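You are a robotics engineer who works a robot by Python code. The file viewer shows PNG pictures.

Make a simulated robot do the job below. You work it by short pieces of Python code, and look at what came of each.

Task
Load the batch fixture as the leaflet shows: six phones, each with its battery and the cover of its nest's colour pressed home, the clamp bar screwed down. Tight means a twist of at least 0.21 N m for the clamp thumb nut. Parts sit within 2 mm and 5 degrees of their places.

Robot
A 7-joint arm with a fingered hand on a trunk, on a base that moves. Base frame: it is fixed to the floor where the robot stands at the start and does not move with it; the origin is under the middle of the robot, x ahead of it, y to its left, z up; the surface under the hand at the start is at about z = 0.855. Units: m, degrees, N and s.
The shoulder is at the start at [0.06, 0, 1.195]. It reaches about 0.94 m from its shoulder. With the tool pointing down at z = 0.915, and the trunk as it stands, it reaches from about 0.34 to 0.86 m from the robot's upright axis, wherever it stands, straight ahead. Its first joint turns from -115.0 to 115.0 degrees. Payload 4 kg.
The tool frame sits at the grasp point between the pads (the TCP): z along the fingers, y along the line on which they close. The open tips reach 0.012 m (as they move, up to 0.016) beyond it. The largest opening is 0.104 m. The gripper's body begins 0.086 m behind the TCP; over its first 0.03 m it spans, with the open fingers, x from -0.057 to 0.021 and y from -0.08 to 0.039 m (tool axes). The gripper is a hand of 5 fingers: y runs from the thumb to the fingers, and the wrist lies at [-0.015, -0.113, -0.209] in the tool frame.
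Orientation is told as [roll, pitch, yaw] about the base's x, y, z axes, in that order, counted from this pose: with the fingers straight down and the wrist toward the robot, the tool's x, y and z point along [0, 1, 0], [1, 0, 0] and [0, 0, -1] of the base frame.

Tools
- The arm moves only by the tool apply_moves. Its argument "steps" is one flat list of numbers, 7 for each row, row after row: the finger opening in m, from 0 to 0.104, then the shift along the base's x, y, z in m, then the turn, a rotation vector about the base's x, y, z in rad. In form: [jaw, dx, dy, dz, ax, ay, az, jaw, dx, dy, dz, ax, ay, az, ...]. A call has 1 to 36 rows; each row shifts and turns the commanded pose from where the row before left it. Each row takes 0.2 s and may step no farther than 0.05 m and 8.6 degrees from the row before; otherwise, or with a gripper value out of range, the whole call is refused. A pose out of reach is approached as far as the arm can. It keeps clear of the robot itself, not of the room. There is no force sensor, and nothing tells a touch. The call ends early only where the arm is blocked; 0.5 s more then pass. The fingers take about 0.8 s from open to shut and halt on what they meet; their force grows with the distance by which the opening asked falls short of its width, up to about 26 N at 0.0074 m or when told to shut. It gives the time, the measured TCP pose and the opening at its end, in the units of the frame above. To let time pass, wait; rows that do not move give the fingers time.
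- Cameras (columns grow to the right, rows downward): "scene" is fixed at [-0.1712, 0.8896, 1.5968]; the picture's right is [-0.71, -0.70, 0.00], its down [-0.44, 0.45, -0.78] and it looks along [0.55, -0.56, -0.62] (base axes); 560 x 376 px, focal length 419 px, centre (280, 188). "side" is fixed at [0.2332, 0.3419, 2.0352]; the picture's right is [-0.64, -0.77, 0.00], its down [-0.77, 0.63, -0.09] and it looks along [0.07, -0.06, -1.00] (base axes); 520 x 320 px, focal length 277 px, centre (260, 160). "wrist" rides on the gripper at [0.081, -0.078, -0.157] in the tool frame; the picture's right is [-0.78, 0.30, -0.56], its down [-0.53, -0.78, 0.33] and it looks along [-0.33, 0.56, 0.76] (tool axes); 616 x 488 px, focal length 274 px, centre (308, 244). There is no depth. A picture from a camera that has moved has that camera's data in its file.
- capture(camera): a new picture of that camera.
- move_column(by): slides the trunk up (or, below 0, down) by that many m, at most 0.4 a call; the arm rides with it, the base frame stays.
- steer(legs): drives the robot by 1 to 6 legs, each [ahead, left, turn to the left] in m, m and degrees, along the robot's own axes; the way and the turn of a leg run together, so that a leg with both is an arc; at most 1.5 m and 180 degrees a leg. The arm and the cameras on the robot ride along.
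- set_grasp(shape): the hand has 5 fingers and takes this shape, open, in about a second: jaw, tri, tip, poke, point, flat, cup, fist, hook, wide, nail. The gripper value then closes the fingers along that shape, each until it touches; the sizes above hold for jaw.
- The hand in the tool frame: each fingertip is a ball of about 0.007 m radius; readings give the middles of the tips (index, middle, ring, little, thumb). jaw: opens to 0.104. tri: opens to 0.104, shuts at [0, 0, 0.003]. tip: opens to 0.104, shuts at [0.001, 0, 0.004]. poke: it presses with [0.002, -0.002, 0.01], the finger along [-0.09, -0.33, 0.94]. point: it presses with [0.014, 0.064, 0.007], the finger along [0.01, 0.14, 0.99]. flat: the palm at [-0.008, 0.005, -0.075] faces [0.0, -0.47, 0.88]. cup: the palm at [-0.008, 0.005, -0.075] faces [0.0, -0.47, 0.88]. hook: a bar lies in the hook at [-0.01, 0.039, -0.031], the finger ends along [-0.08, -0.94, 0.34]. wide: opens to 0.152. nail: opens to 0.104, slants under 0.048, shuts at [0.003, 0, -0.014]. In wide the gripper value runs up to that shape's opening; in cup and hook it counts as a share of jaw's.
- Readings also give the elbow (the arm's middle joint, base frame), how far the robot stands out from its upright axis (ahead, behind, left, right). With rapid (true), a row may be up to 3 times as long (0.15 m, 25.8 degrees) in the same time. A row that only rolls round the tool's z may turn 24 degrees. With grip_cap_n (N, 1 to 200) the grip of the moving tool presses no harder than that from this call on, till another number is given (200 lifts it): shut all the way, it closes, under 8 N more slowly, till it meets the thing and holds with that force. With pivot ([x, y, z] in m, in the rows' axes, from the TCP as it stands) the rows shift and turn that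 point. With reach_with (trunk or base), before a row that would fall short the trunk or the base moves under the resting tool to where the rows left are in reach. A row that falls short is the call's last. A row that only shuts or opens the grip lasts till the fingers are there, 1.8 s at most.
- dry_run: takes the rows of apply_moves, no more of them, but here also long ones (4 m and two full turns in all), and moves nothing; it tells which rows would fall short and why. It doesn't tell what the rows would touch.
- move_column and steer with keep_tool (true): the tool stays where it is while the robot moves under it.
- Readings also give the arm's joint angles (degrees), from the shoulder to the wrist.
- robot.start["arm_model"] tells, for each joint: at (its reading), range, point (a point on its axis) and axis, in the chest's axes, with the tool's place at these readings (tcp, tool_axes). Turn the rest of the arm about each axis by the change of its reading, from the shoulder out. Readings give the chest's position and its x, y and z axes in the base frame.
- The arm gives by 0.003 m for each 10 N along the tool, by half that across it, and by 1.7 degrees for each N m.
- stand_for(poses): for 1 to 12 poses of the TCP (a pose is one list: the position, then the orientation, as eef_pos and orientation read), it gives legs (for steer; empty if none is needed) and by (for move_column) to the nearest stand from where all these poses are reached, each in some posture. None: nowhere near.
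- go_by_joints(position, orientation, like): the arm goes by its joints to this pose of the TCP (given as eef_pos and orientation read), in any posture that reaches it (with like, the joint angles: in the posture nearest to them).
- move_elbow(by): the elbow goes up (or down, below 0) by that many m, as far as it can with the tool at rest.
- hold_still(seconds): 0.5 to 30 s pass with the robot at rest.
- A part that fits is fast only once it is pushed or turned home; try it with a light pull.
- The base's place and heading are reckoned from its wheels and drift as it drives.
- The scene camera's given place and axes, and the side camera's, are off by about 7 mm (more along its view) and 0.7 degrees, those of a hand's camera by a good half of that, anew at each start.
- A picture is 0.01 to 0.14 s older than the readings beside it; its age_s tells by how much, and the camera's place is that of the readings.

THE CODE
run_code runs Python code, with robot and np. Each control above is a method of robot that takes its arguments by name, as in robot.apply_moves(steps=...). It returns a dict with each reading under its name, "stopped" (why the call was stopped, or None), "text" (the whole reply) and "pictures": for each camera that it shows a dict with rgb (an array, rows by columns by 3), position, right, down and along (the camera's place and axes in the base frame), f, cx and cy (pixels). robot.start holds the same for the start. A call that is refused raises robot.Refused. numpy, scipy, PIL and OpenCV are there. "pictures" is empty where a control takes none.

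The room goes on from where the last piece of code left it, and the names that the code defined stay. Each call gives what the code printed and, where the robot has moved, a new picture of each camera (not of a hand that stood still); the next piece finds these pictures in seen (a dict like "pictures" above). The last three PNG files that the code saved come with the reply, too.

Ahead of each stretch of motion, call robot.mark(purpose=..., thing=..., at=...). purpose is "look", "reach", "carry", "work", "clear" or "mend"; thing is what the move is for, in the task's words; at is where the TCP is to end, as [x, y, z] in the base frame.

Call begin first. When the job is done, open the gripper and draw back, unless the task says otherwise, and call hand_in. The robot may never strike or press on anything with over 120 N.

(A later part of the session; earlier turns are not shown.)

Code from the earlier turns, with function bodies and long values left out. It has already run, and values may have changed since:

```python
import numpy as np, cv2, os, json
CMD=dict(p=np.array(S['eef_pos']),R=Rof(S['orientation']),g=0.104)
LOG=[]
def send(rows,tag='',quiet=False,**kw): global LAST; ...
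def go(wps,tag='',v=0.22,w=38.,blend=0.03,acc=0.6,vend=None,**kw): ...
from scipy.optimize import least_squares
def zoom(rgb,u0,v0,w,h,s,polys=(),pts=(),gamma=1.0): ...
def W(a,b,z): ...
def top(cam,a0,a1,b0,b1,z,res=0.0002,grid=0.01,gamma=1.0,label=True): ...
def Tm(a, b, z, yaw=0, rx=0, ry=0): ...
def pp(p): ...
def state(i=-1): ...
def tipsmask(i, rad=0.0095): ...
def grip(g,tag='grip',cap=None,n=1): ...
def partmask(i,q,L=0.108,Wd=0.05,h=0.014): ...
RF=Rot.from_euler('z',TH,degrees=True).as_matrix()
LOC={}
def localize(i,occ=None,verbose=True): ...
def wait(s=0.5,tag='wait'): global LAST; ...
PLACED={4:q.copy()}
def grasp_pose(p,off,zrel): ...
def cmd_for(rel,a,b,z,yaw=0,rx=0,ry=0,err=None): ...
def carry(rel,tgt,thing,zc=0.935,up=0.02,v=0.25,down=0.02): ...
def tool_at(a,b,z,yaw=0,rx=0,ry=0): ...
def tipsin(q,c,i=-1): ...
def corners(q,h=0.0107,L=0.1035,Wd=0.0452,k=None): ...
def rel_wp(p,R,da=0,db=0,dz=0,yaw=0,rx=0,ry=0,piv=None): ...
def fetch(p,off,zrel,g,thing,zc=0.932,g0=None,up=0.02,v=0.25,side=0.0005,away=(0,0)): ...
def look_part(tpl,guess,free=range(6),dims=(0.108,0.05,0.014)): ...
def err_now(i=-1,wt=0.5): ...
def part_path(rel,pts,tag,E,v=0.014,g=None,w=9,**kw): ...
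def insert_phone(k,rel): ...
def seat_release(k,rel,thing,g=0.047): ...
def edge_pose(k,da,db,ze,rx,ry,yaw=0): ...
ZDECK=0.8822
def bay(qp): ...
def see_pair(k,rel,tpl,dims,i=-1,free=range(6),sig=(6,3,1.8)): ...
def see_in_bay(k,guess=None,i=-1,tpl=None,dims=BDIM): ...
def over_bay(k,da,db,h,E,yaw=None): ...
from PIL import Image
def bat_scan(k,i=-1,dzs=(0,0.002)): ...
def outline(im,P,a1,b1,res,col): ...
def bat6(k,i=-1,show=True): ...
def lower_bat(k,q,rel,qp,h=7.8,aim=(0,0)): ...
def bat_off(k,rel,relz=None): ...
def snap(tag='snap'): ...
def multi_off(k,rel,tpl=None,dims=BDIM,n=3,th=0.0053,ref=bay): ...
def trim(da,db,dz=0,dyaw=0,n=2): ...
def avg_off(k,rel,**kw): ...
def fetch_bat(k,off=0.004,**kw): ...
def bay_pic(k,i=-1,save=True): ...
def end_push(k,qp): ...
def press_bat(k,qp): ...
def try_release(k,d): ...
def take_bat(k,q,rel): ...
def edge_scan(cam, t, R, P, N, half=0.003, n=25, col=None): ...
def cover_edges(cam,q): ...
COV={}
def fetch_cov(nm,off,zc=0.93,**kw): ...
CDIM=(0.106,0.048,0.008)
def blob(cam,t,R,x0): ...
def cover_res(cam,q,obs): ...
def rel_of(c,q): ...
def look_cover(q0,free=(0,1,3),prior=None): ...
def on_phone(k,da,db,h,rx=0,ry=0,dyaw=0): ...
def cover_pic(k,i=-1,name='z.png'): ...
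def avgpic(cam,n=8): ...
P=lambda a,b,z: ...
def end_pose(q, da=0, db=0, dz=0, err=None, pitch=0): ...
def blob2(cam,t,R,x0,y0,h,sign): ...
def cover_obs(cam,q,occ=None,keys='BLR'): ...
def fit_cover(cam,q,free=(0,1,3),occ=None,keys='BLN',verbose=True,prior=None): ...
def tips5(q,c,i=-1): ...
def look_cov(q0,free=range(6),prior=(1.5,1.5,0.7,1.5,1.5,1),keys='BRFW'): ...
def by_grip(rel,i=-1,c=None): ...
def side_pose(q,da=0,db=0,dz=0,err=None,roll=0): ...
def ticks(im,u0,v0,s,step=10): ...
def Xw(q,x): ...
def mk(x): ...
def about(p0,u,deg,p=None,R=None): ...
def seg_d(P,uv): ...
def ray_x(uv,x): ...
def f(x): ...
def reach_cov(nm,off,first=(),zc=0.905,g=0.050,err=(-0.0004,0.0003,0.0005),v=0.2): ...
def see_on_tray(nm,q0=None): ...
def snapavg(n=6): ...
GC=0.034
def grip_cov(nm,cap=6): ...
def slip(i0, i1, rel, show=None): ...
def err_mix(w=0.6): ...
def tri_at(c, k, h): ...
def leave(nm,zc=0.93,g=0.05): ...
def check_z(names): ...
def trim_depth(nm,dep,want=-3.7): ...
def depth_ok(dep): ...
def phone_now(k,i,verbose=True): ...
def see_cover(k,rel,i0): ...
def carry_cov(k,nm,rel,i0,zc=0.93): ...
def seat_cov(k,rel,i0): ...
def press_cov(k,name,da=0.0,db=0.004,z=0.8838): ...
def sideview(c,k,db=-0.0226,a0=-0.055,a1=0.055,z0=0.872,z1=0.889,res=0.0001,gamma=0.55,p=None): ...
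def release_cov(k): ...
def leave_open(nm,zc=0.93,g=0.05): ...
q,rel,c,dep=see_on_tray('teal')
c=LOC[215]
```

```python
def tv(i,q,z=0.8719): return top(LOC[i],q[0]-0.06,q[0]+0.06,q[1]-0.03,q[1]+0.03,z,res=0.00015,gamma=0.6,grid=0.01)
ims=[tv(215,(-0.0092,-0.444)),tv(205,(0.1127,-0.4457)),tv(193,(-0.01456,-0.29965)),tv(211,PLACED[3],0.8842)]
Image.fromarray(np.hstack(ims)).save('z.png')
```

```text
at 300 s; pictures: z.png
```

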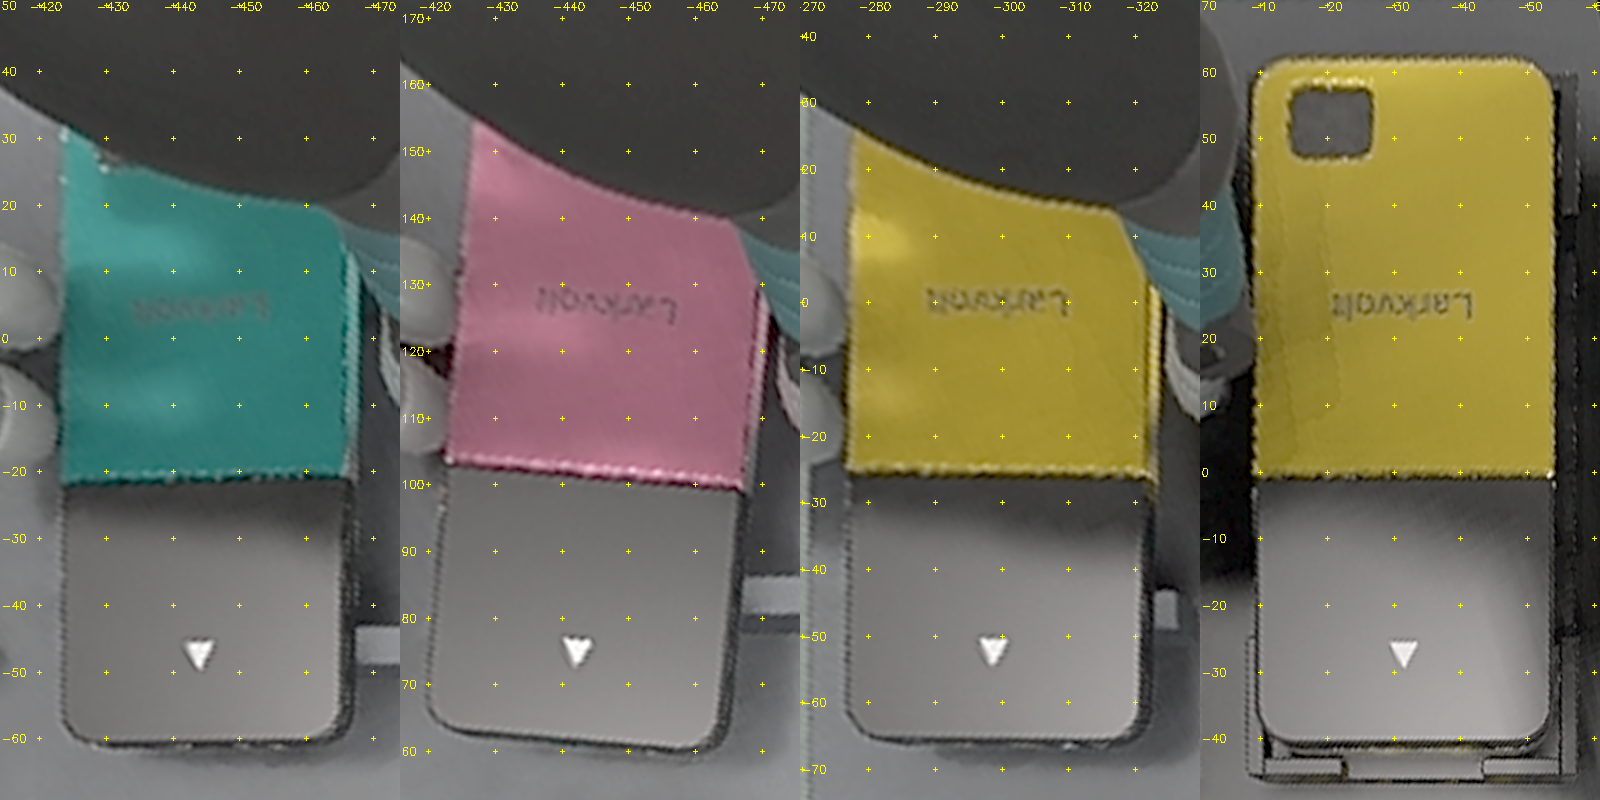

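```python
for i in (215,205):
    for keys in ('BLND','BLNDW'):
        fit_cover(LOC[i],[-0.0088,-0.4435,0.8703,0,-4.2,0],free=(0,1,3,4),occ=tipsmask(i),keys=keys)
    fit_cover(LOC[i],[-0.0088,-0.4435,0.8703,0,-4.2,0],free=(0,1,2,3,4,5),occ=tipsmask(i),keys='BLNDW')
# joint fit
def fit_cover_multi(idx,q,free,keys='BLNDW',cams=None):
    q=np.array(q,float);free=list(free);sc=np.array([1e-3,1e-3,1e-3,1,1,1])
    cams=[(LOC[i],tipsmask(i)) for i in idx] if cams is None else cams
    for it in range(4):
        obs=[cover_obs(c_,q,o,keys) for c_,o in cams]
        def f(x):
            p=q.copy();p[free]=x;return np.concatenate([cover_res(c_,p,ob)/0.25 for (c_,_),ob in zip(cams,obs)])
        s=least_squares(f,q[free],x_scale=sc[free],loss='cauchy' if it else 'soft_l1',f_scale=1.5);q[free]=s.x
    print('  multi',pp(q),'med|r| %.2f'%(np.median(abs(s.fun))*0.25));return q
qt=fit_cover_multi((215,205),[-0.0088,-0.4435,0.8703,0,-4.2,0],range(6))
qt=fit_cover_multi((215,205),[-0.0088,-0.4435,0.8703,0,-4.2,0],(0,1,2,3,4))
fit_cover(LOC[215],qt,free=(0,),occ=tipsmask(215),keys='BLND');fit_cover(LOC[205],qt,free=(0,),occ=tipsmask(205),keys='BLNDW');
tipsin(qt,LOC[215])
```

```text
cover a -9.14 b -443.57 z 870.30 yaw -0.71 rx -4.35 ry 0.00 | {'t': [-0.02, -0.01]} {'B': (20, 0.17, 0.23), 'L': (5, -0.04, 0.11), 'N': (11, -0.3, 0.19), 'D': (15, 0.02, 0.18)}
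  cover a -9.14 b -443.57 z 870.30 yaw -0.71 rx -4.35 ry 0.00 | {'t': [-0.02, -0.01]} {'B': (20, 0.17, 0.23), 'L': (5, -0.04, 0.11), 'N': (11, -0.3, 0.19), 'D': (15, 0.02, 0.18)}
  cover a -8.76 b -442.77 z 868.82 yaw -0.37 rx -3.73 ry 0.60 | {'t': [-0.11, -0.0]} {'B': (20, -0.02, 0.23), 'L': (6, -0.01, 0.13), 'N': (11, -0.04, 0.5), 'D': (15, -0.02, 0.18)}
  cover a -8.59 b -443.23 z 870.30 yaw -0.41 rx -4.72 ry 0.00 | {'t': [-0.45, 0.07]} {'B': (20, -0.03, 0.09), 'L': (26, -0.06, 0.1), 'N': (4, 1.15, 0.51), 'D': (14, 0.07, 0.67)}
  cover a -8.60 b -443.16 z 870.30 yaw -0.37 rx -4.94 ry 0.00 | {'t': [-0.44, 0.04], 'W': [-0.86, 0.6]} {'B': (20, -0.04, 0.09), 'L': (26, -0.08, 0.09), 'N': (4, 1.16, 0.5), 'D': (14, 0.17, 0.64)}
  cover a -8.97 b -441.50 z 868.78 yaw 1.12 rx -7.53 ry 2.43 | {'t': [-0.02, -0.75], 'W': [-0.06, -0.01]} {'B': (20, -0.02, 0.15), 'L': (26, -0.01, 0.09), 'N': (4, 0.22, 0.33), 'D': (13, 0.1, 0.74)}
  multi a -8.92 b -442.78 z 869.23 yaw 0.08 rx -4.05 ry 0.99 med|r| 0.12
  multi a -8.86 b -442.87 z 869.42 yaw -0.43 rx -4.15 ry 0.00 med|r| 0.13
  cover a -8.85 b -442.87 z 869.42 yaw -0.43 rx -4.15 ry 0.00 | {'t': [-0.09, -0.06]} {'B': (20, 0.09, 0.26), 'L': (6, -0.32, 0.14), 'N': (11, -0.14, 0.21), 'D': (15, 0.0, 0.19)}
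  cover a -8.88 b -442.87 z 869.42 yaw -0.43 rx -4.15 ry 0.00 | {'t': [-0.64, 0.14], 'W': [-0.57, 0.76]} {'B': (20, -0.05, 0.07), 'L': (26, -0.01, 0.09), 'N': (4, 1.34, 0.49), 'D': (14, 0.07, 0.66)}
  tips in part frame [[-2.2, 29.6, 1.4], [16.0, 29.9, 1.0], [6.3, -34.4, -3.4]]
at 300 s; pictures: none, as the robot has not moved
```

```python
COV['teal']=np.array([-0.0090,-0.44345,0.8701,-0.6,-4.3,0])
t,R=side_pose(COV['teal'],0.006,0.0002,0.0,roll=1.3,err=np.array([0.0,-0.0010,0.0004]))
print(((t-CMD['p'])@RF*1e3).round(2))
go([(t,R,0.05)],'match teal tilt',v=0.01,w=9,acc=0.05);state();snapavg(4)
def see_tilt(nm,free=(0,1,3,4)):
    q0=COV[nm];c=localize(-1,partmask(-1,q0,*CDIM));q=fit_cover(c,q0,free=free,occ=tipsmask(-1),keys='BLND');rel=rel_of(c,q);tq,Rq=Tm(*q)
    nom=np.array([[8.7,0,4.1],[-8.7,0,4.1],[0,0,3.0]])*1e-3;nom[:,1]=LOG[-1]['tips'][[0,1,4],1]
    dep=np.array([(Rq.T@(c['t']+c['R']@x-tq)*1e3).round(1) for x in nom]);print('  rel',(rel[0]*1e3).round(2),'nominal tips',dep.tolist());return q,rel,c,dep
q,rel,c,dep=see_tilt('teal')
Image.fromarray(np.hstack([zoom(LOG[i]['pic']['rgb'],195,215,165,160,5,gamma=0.55) for i in(205,-1)])).save('z.png')
```

```text
[-0.58  1.13 -1.71]
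# 216 match teal tilt t 300.9 pos [0.4082, -0.196, 0.8706] ori [0.0, 2.8, 93.6] w 0.0501 stopped None | cmd [ 0.4088 -0.194   0.8697] [-0.    3.   93.47] q [41.7, 64.9, -13.9, 74.7, 33.0, 74.5, -163.1]
  tcp(F) mm [  -3.52 -443.52  870.08] ori [-0.1   2.84 -0.56] meas-cmd(F) [-0.52 -1.2   0.4 ] w 0.0501 tips [[8.9, 31.8, 4.0], [-9.3, 32.1, 4.5], [0.3, -32.4, 2.5]]
  loc 217 ['L4', 'L5', 'cv_nl', 'cv_nr', 'fx_fr', 'fx_nr'] rms 0.21 shift(F) [ 0.45 -0.19  0.43] [ 0.03  0.02 -0.05] true-cmd(F) [-0.08 -1.4   0.82]
  cover a -8.98 b -443.15 z 870.10 yaw -0.33 rx -5.74 ry 0.00 | {'t': [0.01, 0.04]} {'B': (20, 0.14, 0.3), 'L': (4, 0.04, 0.09), 'N': (10, -0.15, 0.04), 'D': (6, -0.43, 0.58)}
  rel [5.91 0.52 0.38] nominal tips [[-2.6, 31.4, -2.1], [14.8, 31.7, -2.1], [5.7, -32.8, -4.3]]
at 301 s; pictures: scene, wrist, side, z.png
```

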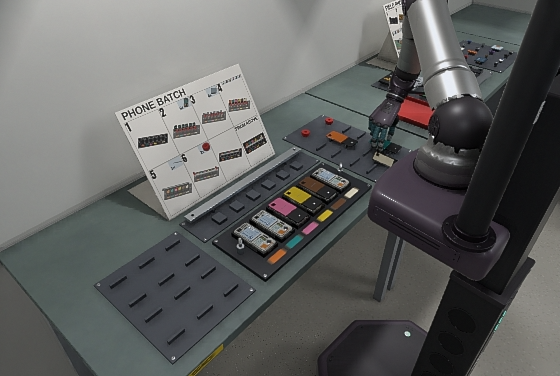

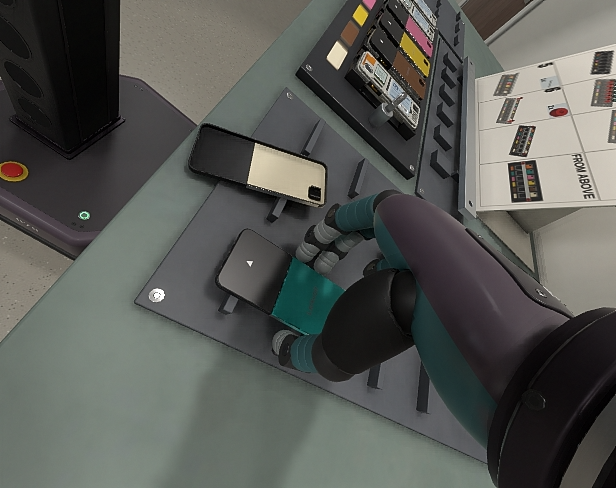

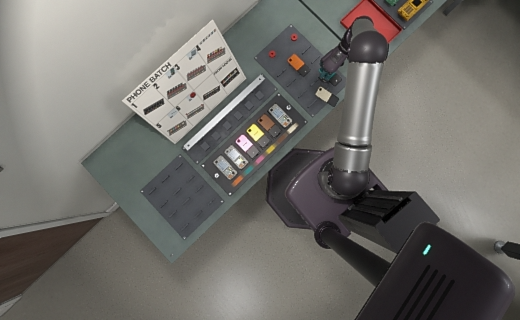

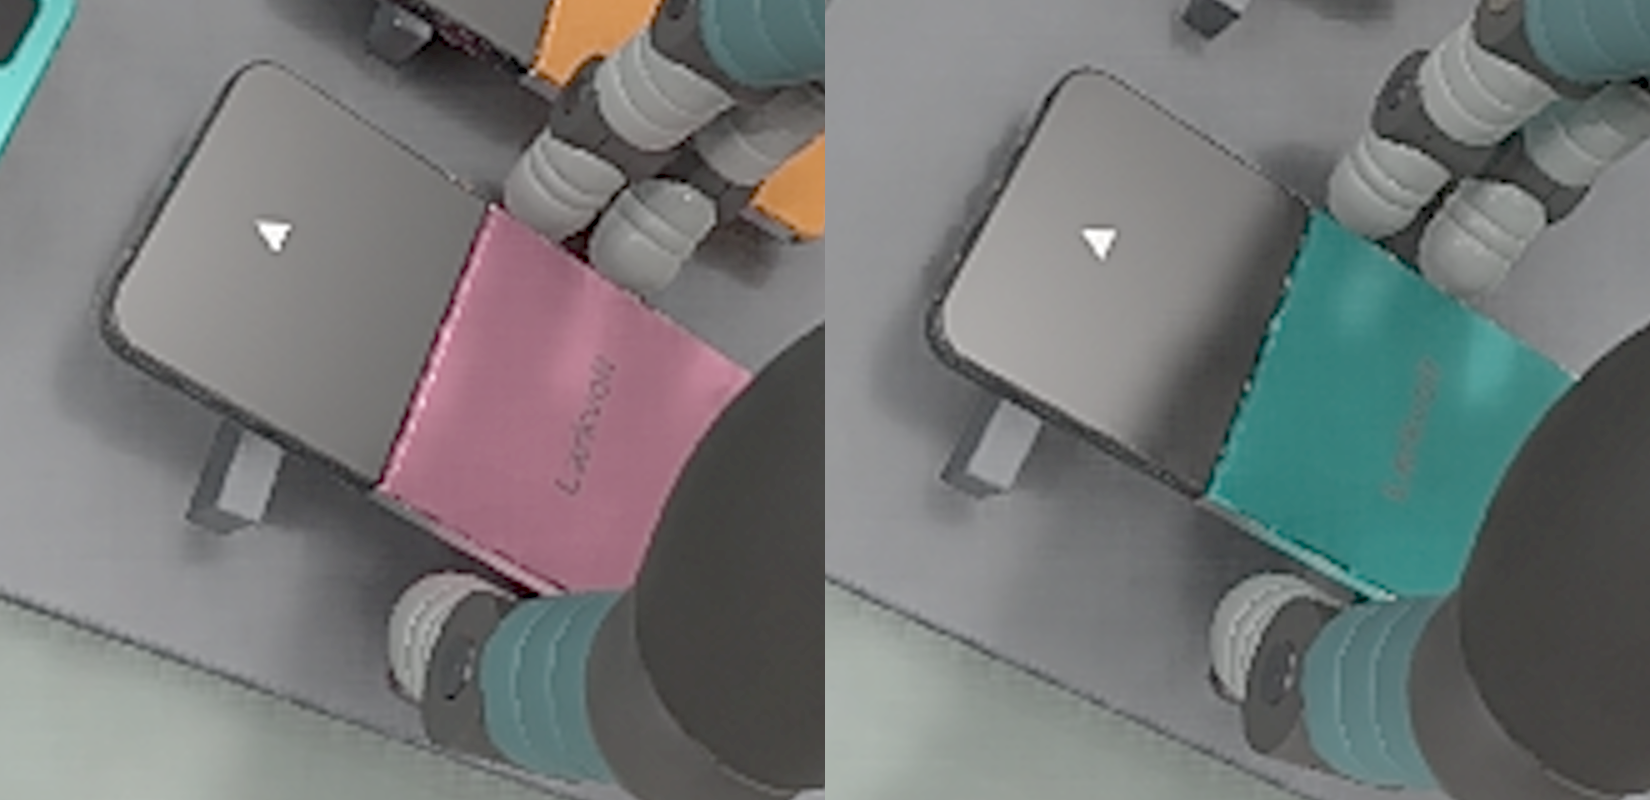

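```python
COV['teal']=np.array([-0.0090,-0.4432,0.8699,-0.45,-5.0,0])
u=RF@np.array([1,0,0]);rv=u*np.radians(-0.9)
d=RF@np.array([0,0.0008,-0.0006])
send([[0.05,*(d/2),*(rv/2)]]*2,'trim');state();snapavg(6)
q,rel,c,dep=see_tilt('teal',free=(0,1,3));q,rel,c,dep=see_tilt('teal')
fit_cover_multi((205,215,217,len(LOG)-1),COV['teal'],(0,1,2,3,4),keys='BLND')
Image.fromarray(np.hstack([zoom(LOG[i]['pic']['rgb'],195,215,165,160,5,gamma=0.55) for i in(205,-1)])).save('z.png')
```

```text
# 218 trim t 301.7 pos [0.4095, -0.1938, 0.87] ori [0.0, 3.6, 93.5] w 0.0501 stopped None | cmd [ 0.4087 -0.1932  0.8691] [-0.01  3.9  93.47] q [41.3, 64.5, -14.0, 75.6, 33.0, 73.4, -163.0]
  tcp(F) mm [  -2.24 -442.63  869.48] ori [ 0.01  3.65 -0.58] meas-cmd(F) [ 0.76 -1.12  0.39] w 0.0501 tips [[8.9, 31.8, 4.0], [-9.3, 32.1, 4.5], [0.3, -32.4, 2.5]]
  loc 219 ['L4', 'L5', 'cv_nl', 'cv_nr', 'fx_fr', 'fx_nr'] rms 0.14 shift(F) [-0.55  0.19  0.4 ] [ 0.05  0.03 -0.01] true-cmd(F) [ 0.21 -0.93  0.79]
  cover a -8.85 b -443.16 z 869.90 yaw -0.43 rx -5.00 ry 0.00 | {'t': [-0.07, 0.02]} {'B': (20, 0.06, 0.23), 'L': (4, 0.04, 0.07), 'N': (10, -0.13, 0.03), 'D': (5, -0.45, 0.6)}
  rel [ 6.05 -0.78  0.03] nominal tips [[-2.6, 32.7, -3.3], [14.8, 32.9, -3.3], [6.0, -31.6, -3.7]]
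  loc 219 ['L4', 'L5', 'cv_nl', 'cv_nr', 'fx_fr', 'fx_nr'] rms 0.14 shift(F) [-0.55  0.19  0.4 ] [ 0.05  0.03 -0.01] true-cmd(F) [ 0.21 -0.93  0.79]
  cover a -8.85 b -443.20 z 869.90 yaw -0.47 rx -4.70 ry 0.00 | {'t': [-0.06, 0.03]} {'B': (20, 0.04, 0.23), 'L': (4, 0.06, 0.04), 'N': (10, -0.13, 0.04), 'D': (5, -0.47, 0.6)}
  rel [ 6.04 -0.81  0.03] nominal tips [[-2.6, 32.7, -3.4], [14.8, 33.0, -3.5], [6.0, -31.5, -3.6]]
  multi a -8.80 b -442.98 z 869.54 yaw -0.45 rx -4.22 ry 0.00 med|r| 0.13
at 302 s; pictures: scene, wrist, side, z.png
```

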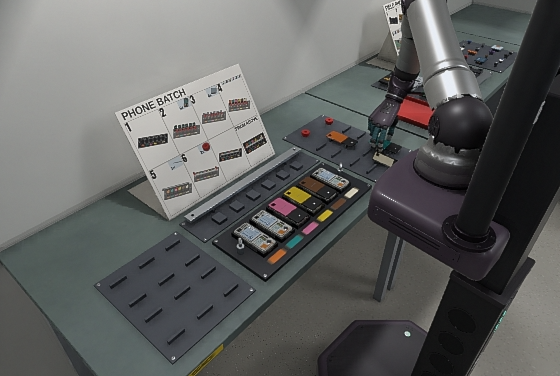

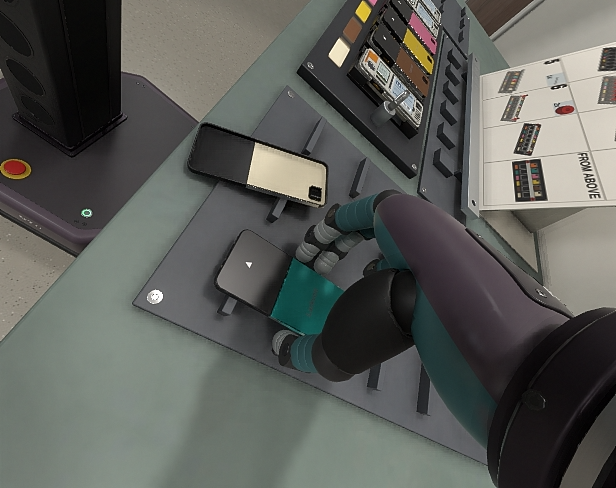

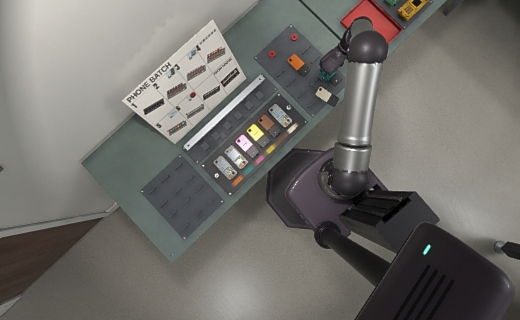

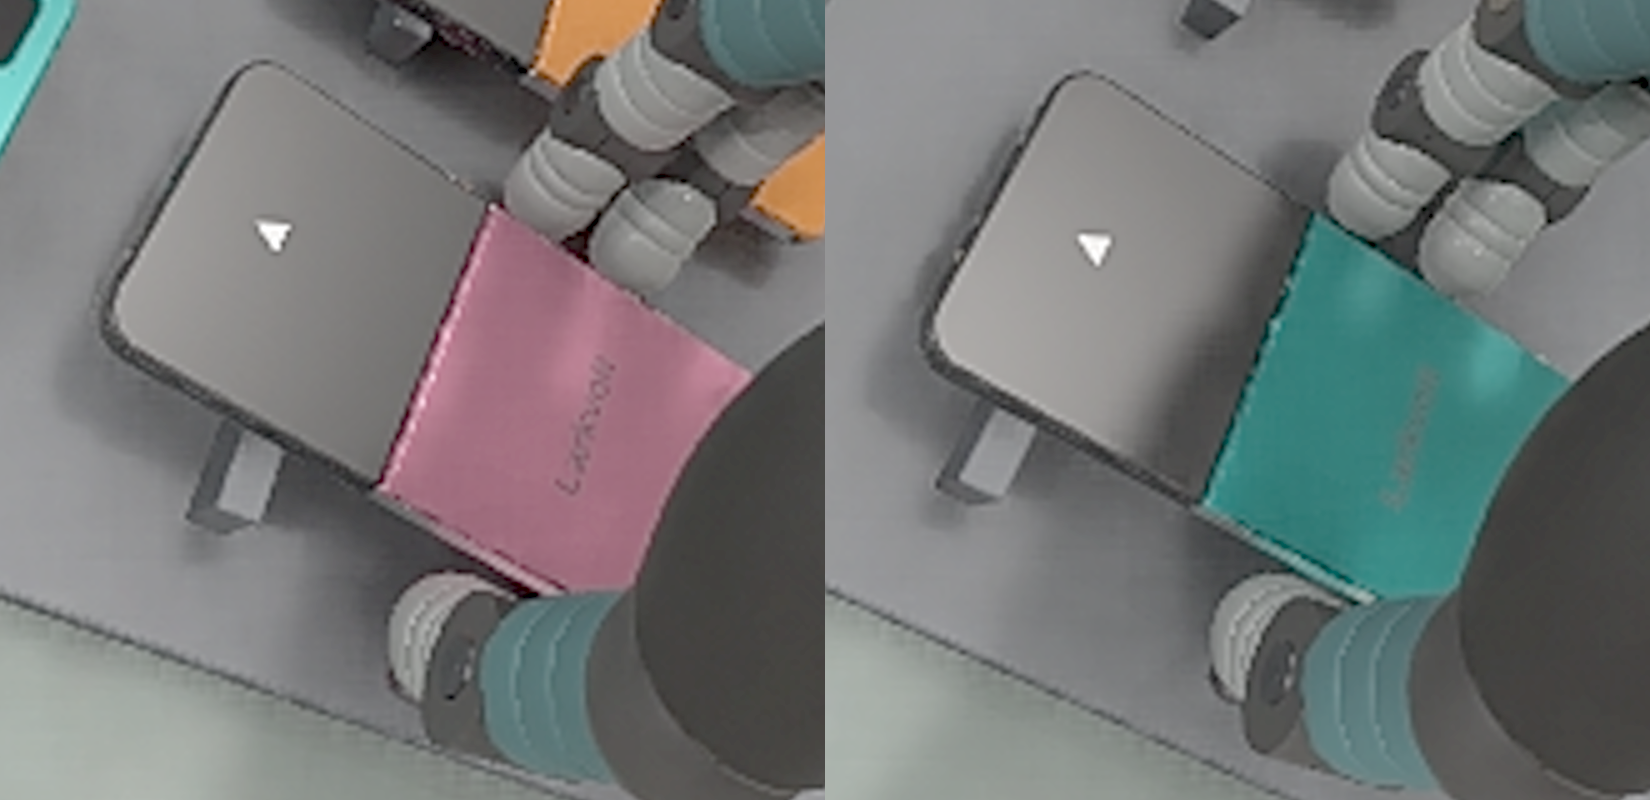

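```python
COV['teal']=q.copy()
grip(GC,'grip cover',cap=6);snapavg(5)
q,rel,c,dep=see_tilt('teal',free=(0,1,3));q,rel,c,dep=see_tilt('teal');i0=len(LOG)-1
Image.fromarray(np.hstack([zoom(LOG[i]['pic']['rgb'],195,215,165,160,5,gamma=0.55) for i in(207,-1)])).save('z.png')
```

```text
# 220 grip cover t 303.0 pos [0.4092, -0.1936, 0.8701] ori [0.0, 3.6, 93.5] w 0.0408 stopped None | cmd [ 0.4087 -0.1932  0.8691] [-0.01  3.9  93.47] q [41.3, 64.5, -14.0, 75.6, 33.0, 73.4, -163.0]
  tcp(F) mm [  -2.5  -442.42  869.54] ori [ 0.02  3.64 -0.58] meas-cmd(F) [ 0.5  -0.91  0.45] w 0.0408 tips [[7.5, 27.0, 4.2], [-9.7, 27.0, 4.0], [0.2, -29.8, 3.3]]
  loc 221 ['L4', 'L5', 'cv_nl', 'cv_nr', 'fx_fr', 'fx_nr'] rms 0.16 shift(F) [-0.53  0.25  0.39] [ 0.05  0.03 -0.01] true-cmd(F) [-0.03 -0.66  0.84]
  cover a -8.54 b -442.81 z 869.90 yaw -0.89 rx -4.70 ry 0.00 | {'t': [-0.03, 0.03]} {'B': (18, 0.03, 0.16), 'L': (3, 0.04, 0.05), 'N': (10, -0.12, 0.04), 'D': (6, -0.4, 0.71)}
  rel [ 5.51 -0.69  0.07] nominal tips [[-3.3, 27.8, -3.5], [14.1, 27.8, -3.5], [5.7, -29.0, -3.5]]
  loc 221 ['L4', 'L5', 'cv_nl', 'cv_nr', 'fx_fr', 'fx_nr'] rms 0.16 shift(F) [-0.53  0.25  0.39] [ 0.05  0.03 -0.01] true-cmd(F) [-0.03 -0.66  0.84]
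  cover a -8.54 b -442.94 z 869.90 yaw -1.14 rx -5.49 ry 0.00 | {'t': [-0.04, 0.0]} {'B': (18, 0.03, 0.15), 'N': (10, -0.12, 0.06), 'D': (7, -0.02, 0.74)}
  rel [ 5.51 -0.82  0.08] nominal tips [[-3.5, 27.9, -3.1], [13.9, 28.1, -3.1], [5.8, -28.8, -3.9]]
at 303 s; pictures: scene, wrist, side, z.png
```

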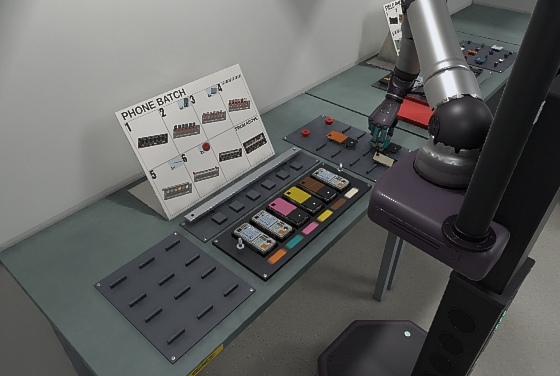

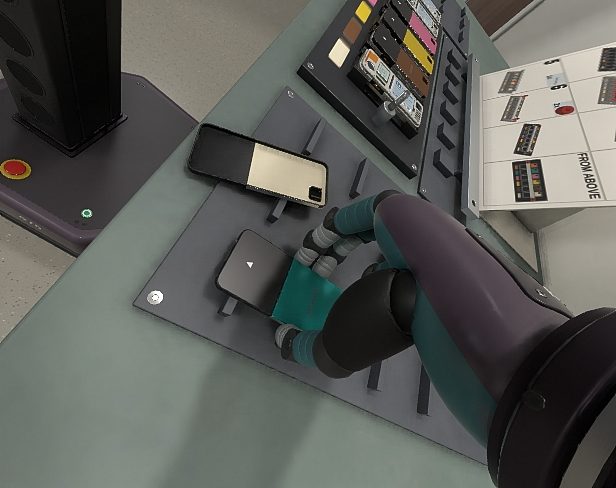

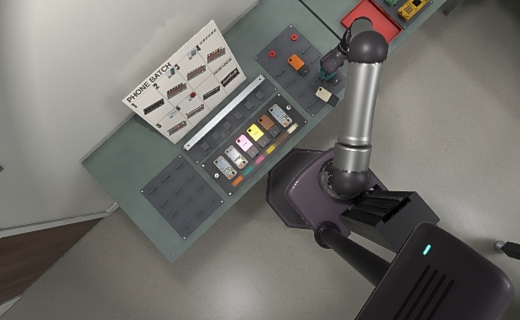

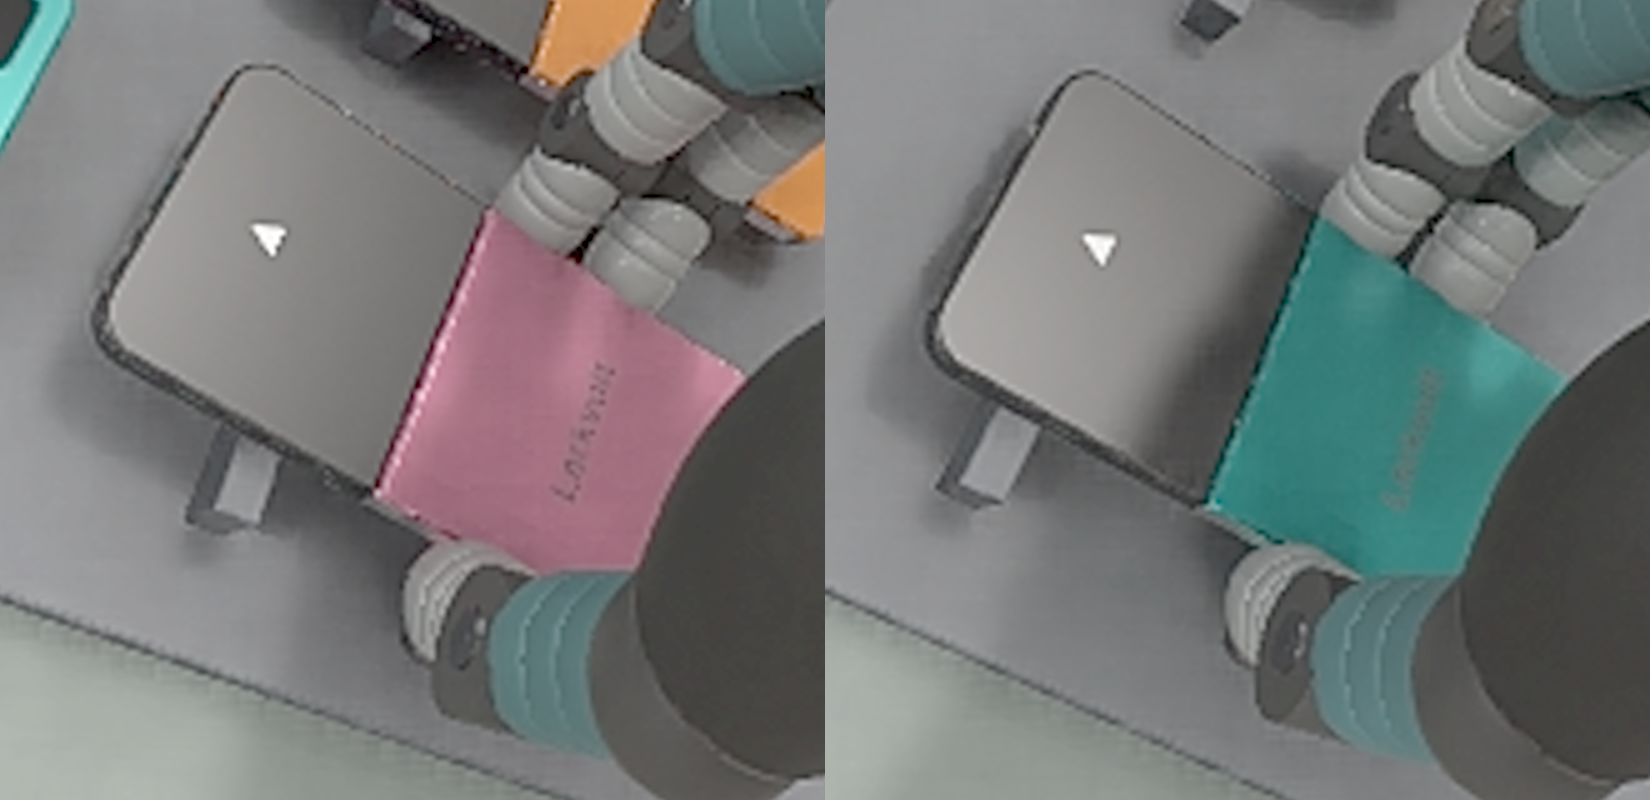

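```python
q=np.array([-0.00854,-0.44285,0.8699,-0.95,-4.8,0]);rel=rel_of(c,q)
off,s,c,g=carry_cov(1,'teal',rel,i0)
q=fit_cover(c,g,free=(0,1,3),keys='BLND',occ=tipsmask(-1));fit_cover(c,g,free=(0,1,3,4),keys='BLND',occ=tipsmask(-1));slip(i0,len(LOG)-1,rel,show='z.png')
print('pink',[tri_at(c,2,h) for h in (1,2,3)])
```

```text
# 222 over teal cover t 308.4 pos [0.3915, 0.3429, 0.8904] ori [1.2, -4.3, 94.5] w 0.0407 stopped None | cmd [0.3919 0.3441 0.8906] [ 1.3  -4.22 94.54] q [-0.6, 49.9, 16.7, 116.4, 70.9, 30.2, -150.2]
  tcp(F) mm [ 19.26  95.94 890.02] ori [ 1.23 -4.3   0.38] meas-cmd(F) [ 0.9   0.31 -0.59] w 0.0407 tips [[10.0, 26.8, 4.0], [-9.7, 27.0, 4.0], [0.8, -29.3, 2.9]]
  loc 223 ['L0', 'L1', 'L2', 'fx_nl', 'ph_nr'] rms 0.16 shift(F) [0.01 0.83 0.26] [0.01 0.   0.  ] true-cmd(F) [ 0.91  1.14 -0.33]
  by grip: off [ 3.01 -0.84  8.07] [-0.09  3.09  1.23]
  triangle px [[250.02, 264.24], [250.1, 264.19]] shift [ 0.08 -0.05]
  cover a 13.73 b 96.17 z 890.27 yaw 0.11 rx 3.09 ry 1.23 | {'t': [0.02, -0.08]} {'B': (17, 0.01, 0.31), 'N': (11, 0.75, 0.91), 'D': (13, -0.03, 0.17)}
  cover a 13.74 b 95.99 z 890.27 yaw -0.07 rx 3.68 ry 1.23 | {'t': [0.03, -0.0]} {'B': (17, 0.02, 0.35), 'L': (3, -0.03, 0.05), 'N': (12, 0.82, 0.99), 'D': (13, -0.07, 0.17)}
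  triangle px [[250.02, 264.24], [250.1, 264.19]] shift [ 0.08 -0.05]
pink [array([-0.59, -0.61]), array([-0.78, -0.75]), array([-0.98, -0.91])]
at 308 s; pictures: scene, wrist, side, z.png
```

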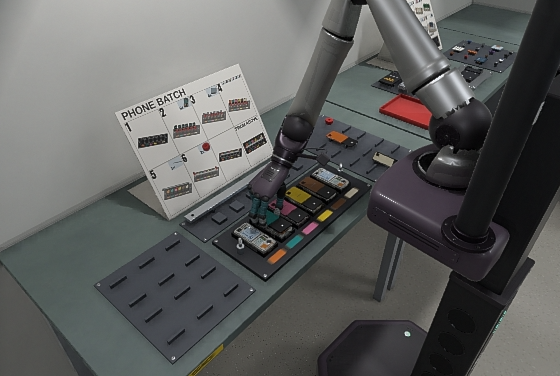

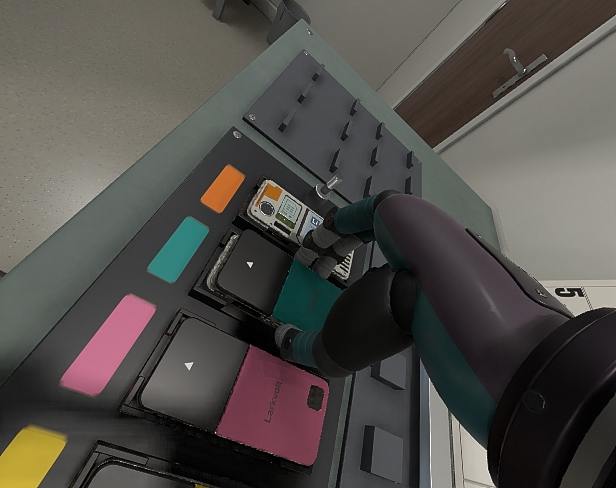

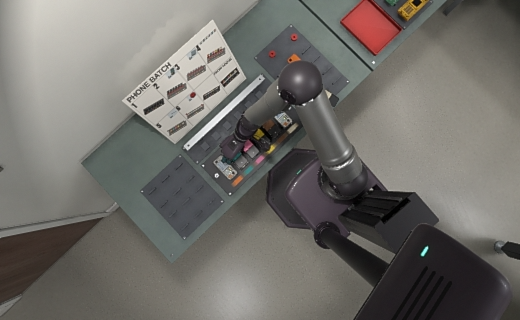

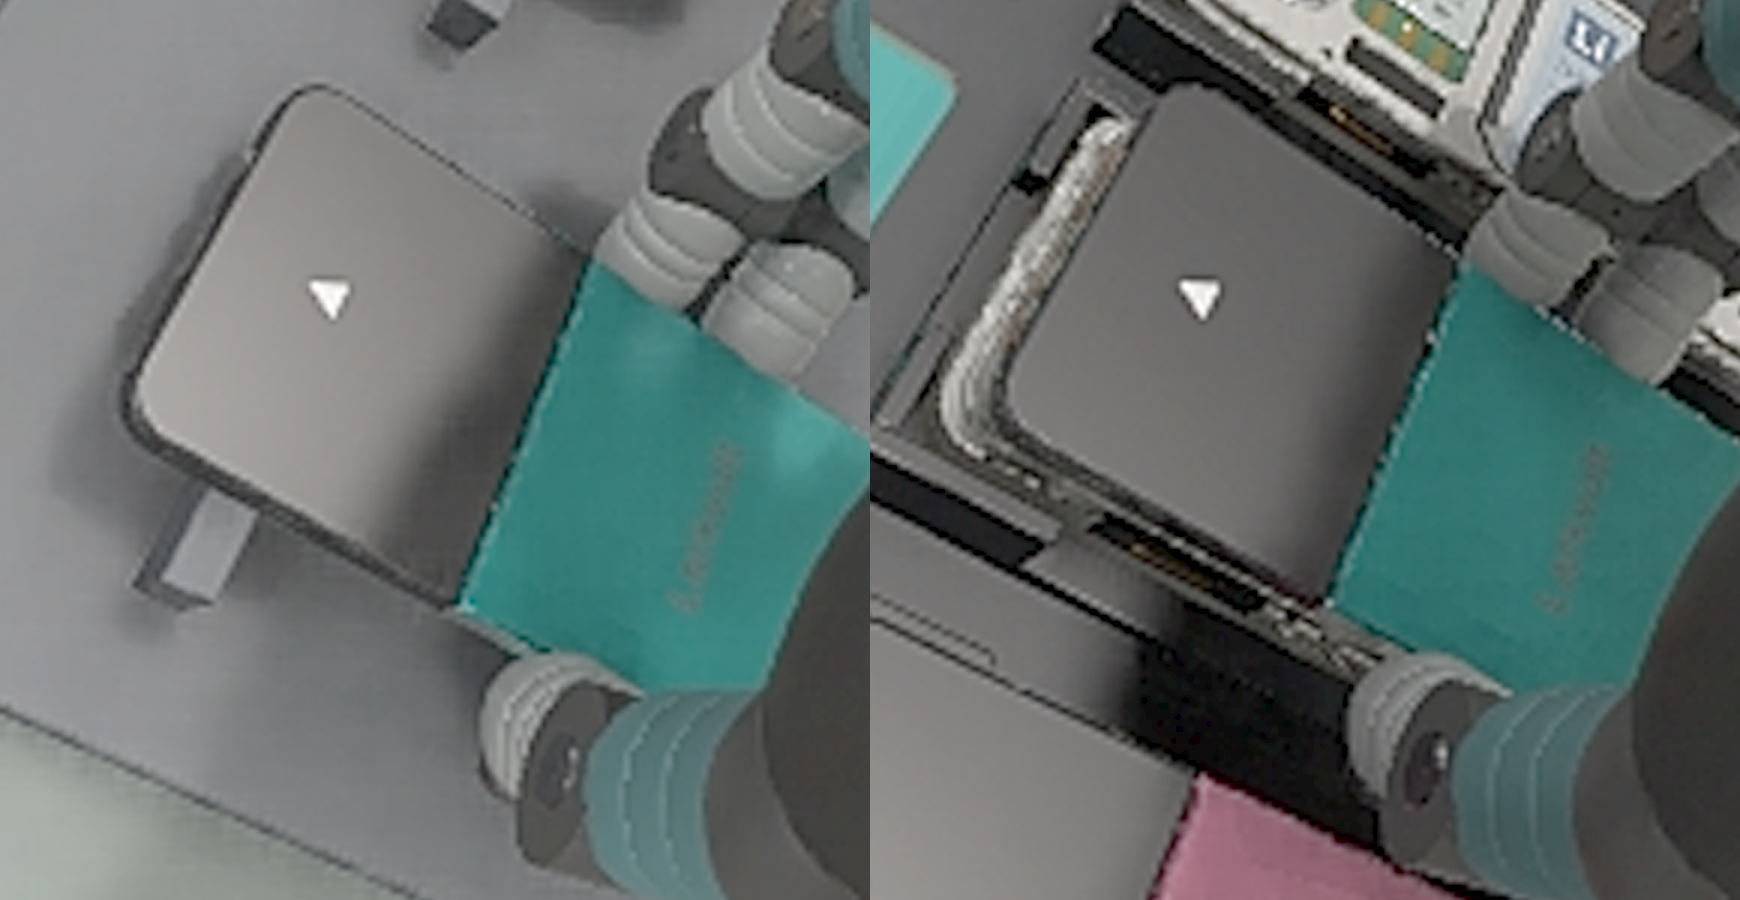

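```python
rel=rel_of(c,q);i0=len(LOG)-1
off,s,c,g=seat_cov(1,rel,i0)
cover_pic(1);print([tri_at(c,1,h) for h in(1,2,3)])
```

```text
# 224 seat cover t 310.4 pos [0.3894, 0.3452, 0.8855] ori [-0.1, -1.5, 94.7] w 0.0407 stopped None | cmd [0.3891 0.3454 0.8848] [ 0.02 -1.21 94.63] q [-1.7, 49.4, 17.6, 117.4, 72.6, 25.9, -151.4]
  tcp(F) mm [ 16.71  97.12 885.97] ori [-0.13 -1.44  0.58] meas-cmd(F) [ 1.03 -0.01  1.15] w 0.0407 tips [[10.0, 26.8, 4.0], [-9.7, 27.0, 4.0], [0.8, -29.3, 2.9]]
  loc 225 ['L0', 'L1', 'L2', 'fx_nl', 'ph_nr'] rms 0.12 shift(F) [ 0.22  0.   -0.07] [ 0.02 -0.   -0.03] true-cmd(F) [ 1.26 -0.01  1.09]
  by grip: off [ 0.65 -0.33  3.58] [-0.02  0.25 -0.14]
  triangle px [[250.1, 264.19], [250.12, 264.04]] shift [ 0.03 -0.15]
[array([1.29, 0.98]), array([1.02, 0.5 ]), array([ 0.77, -0.04])]
at 310 s; pictures: scene, wrist, side, z.png
```

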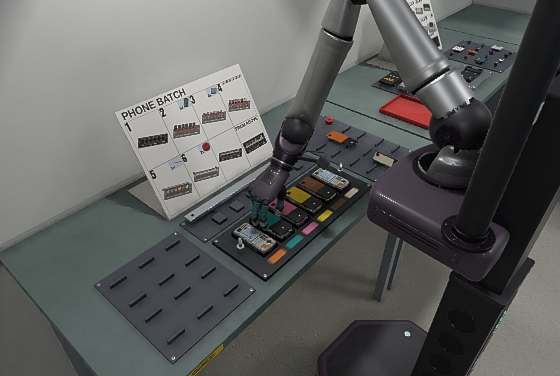

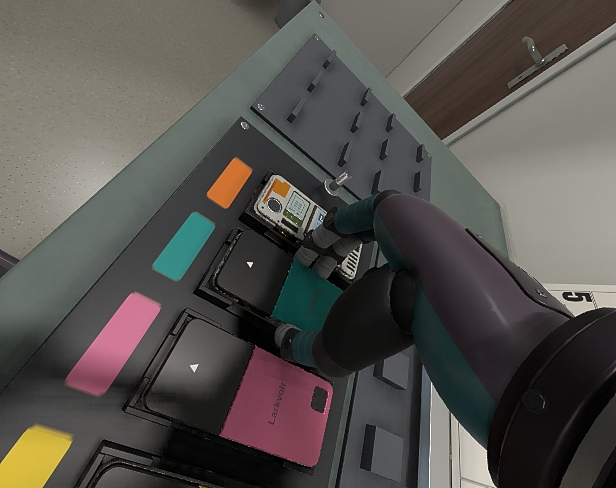

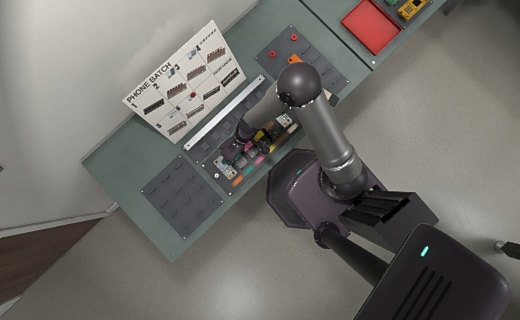

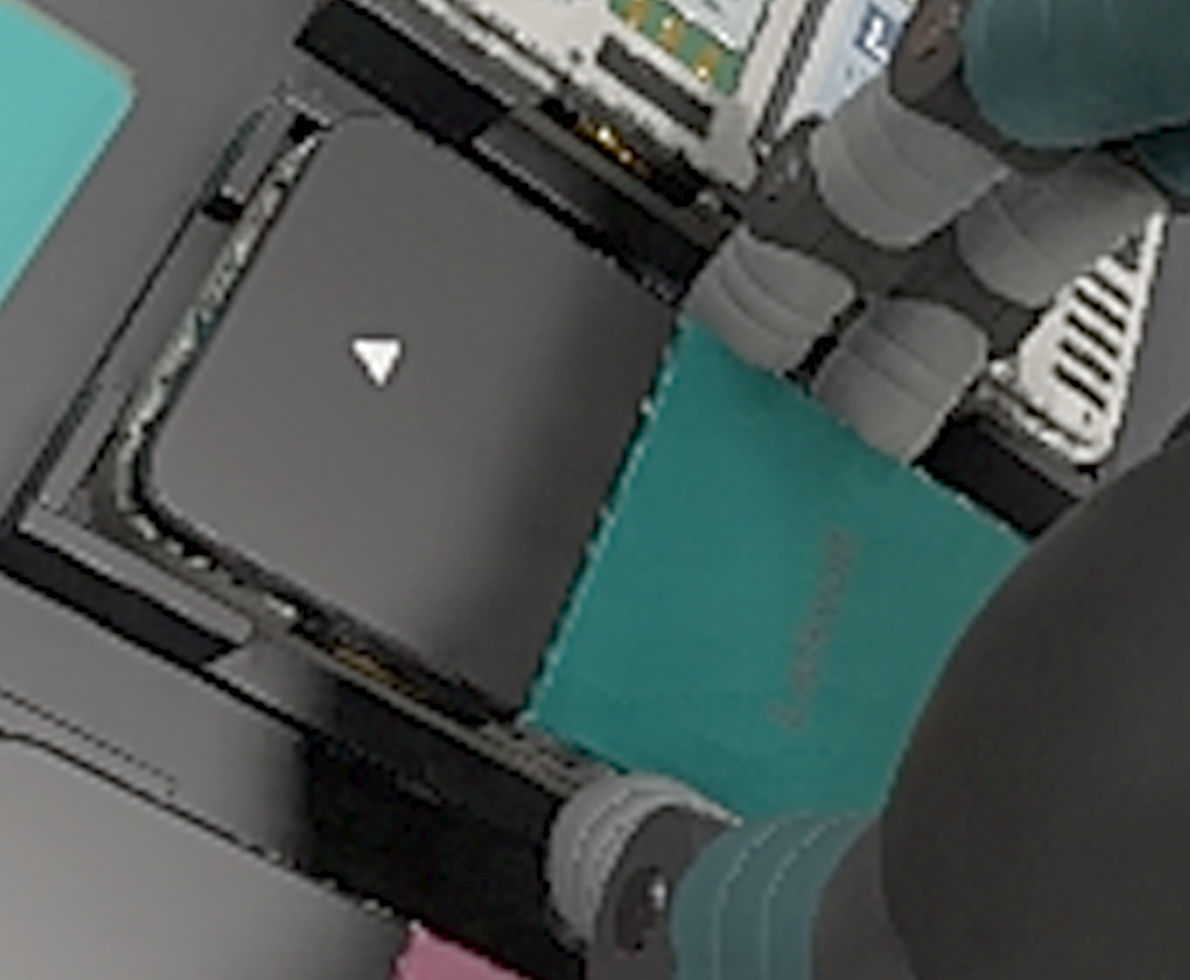

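```python
trim(-1.0,0.5,-0.9,0,n=3);off,s,c,g=see_cover(1,rel,i0);cover_pic(1);print([tri_at(c,1,h) for h in(1,2,3)])
```

```text
# 226 trim t 311.2 pos [0.3892, 0.3454, 0.8847] ori [-0.2, -1.4, 94.7] w 0.0407 stopped None | cmd [0.3881 0.3459 0.8839] [ 0.02 -1.21 94.63] q [-1.7, 49.6, 17.8, 117.5, 72.9, 25.6, -151.7]
  tcp(F) mm [ 16.33  97.39 885.  ] ori [-0.19 -1.36  0.52] meas-cmd(F) [ 1.66 -0.24  1.08] w 0.0407 tips [[10.0, 26.8, 4.0], [-9.7, 27.0, 4.0], [0.8, -29.3, 2.9]]
  loc 227 ['L0', 'L1', 'L2', 'fx_nl', 'ph_nr'] rms 0.10 shift(F) [-0.23  0.36 -0.15] [-0.   -0.    0.04] true-cmd(F) [1.42 0.12 0.93]
  by grip: off [-0.18  0.3   2.52] [-0.01  0.14 -0.21]
  triangle px [[250.1, 264.19], [250.15, 264.0]] shift [ 0.05 -0.18]
[array([0.15, 1.06]), array([-0.05,  0.53]), array([-0.33,  0.  ])]
at 311 s; pictures: scene, wrist, side, z.png
```

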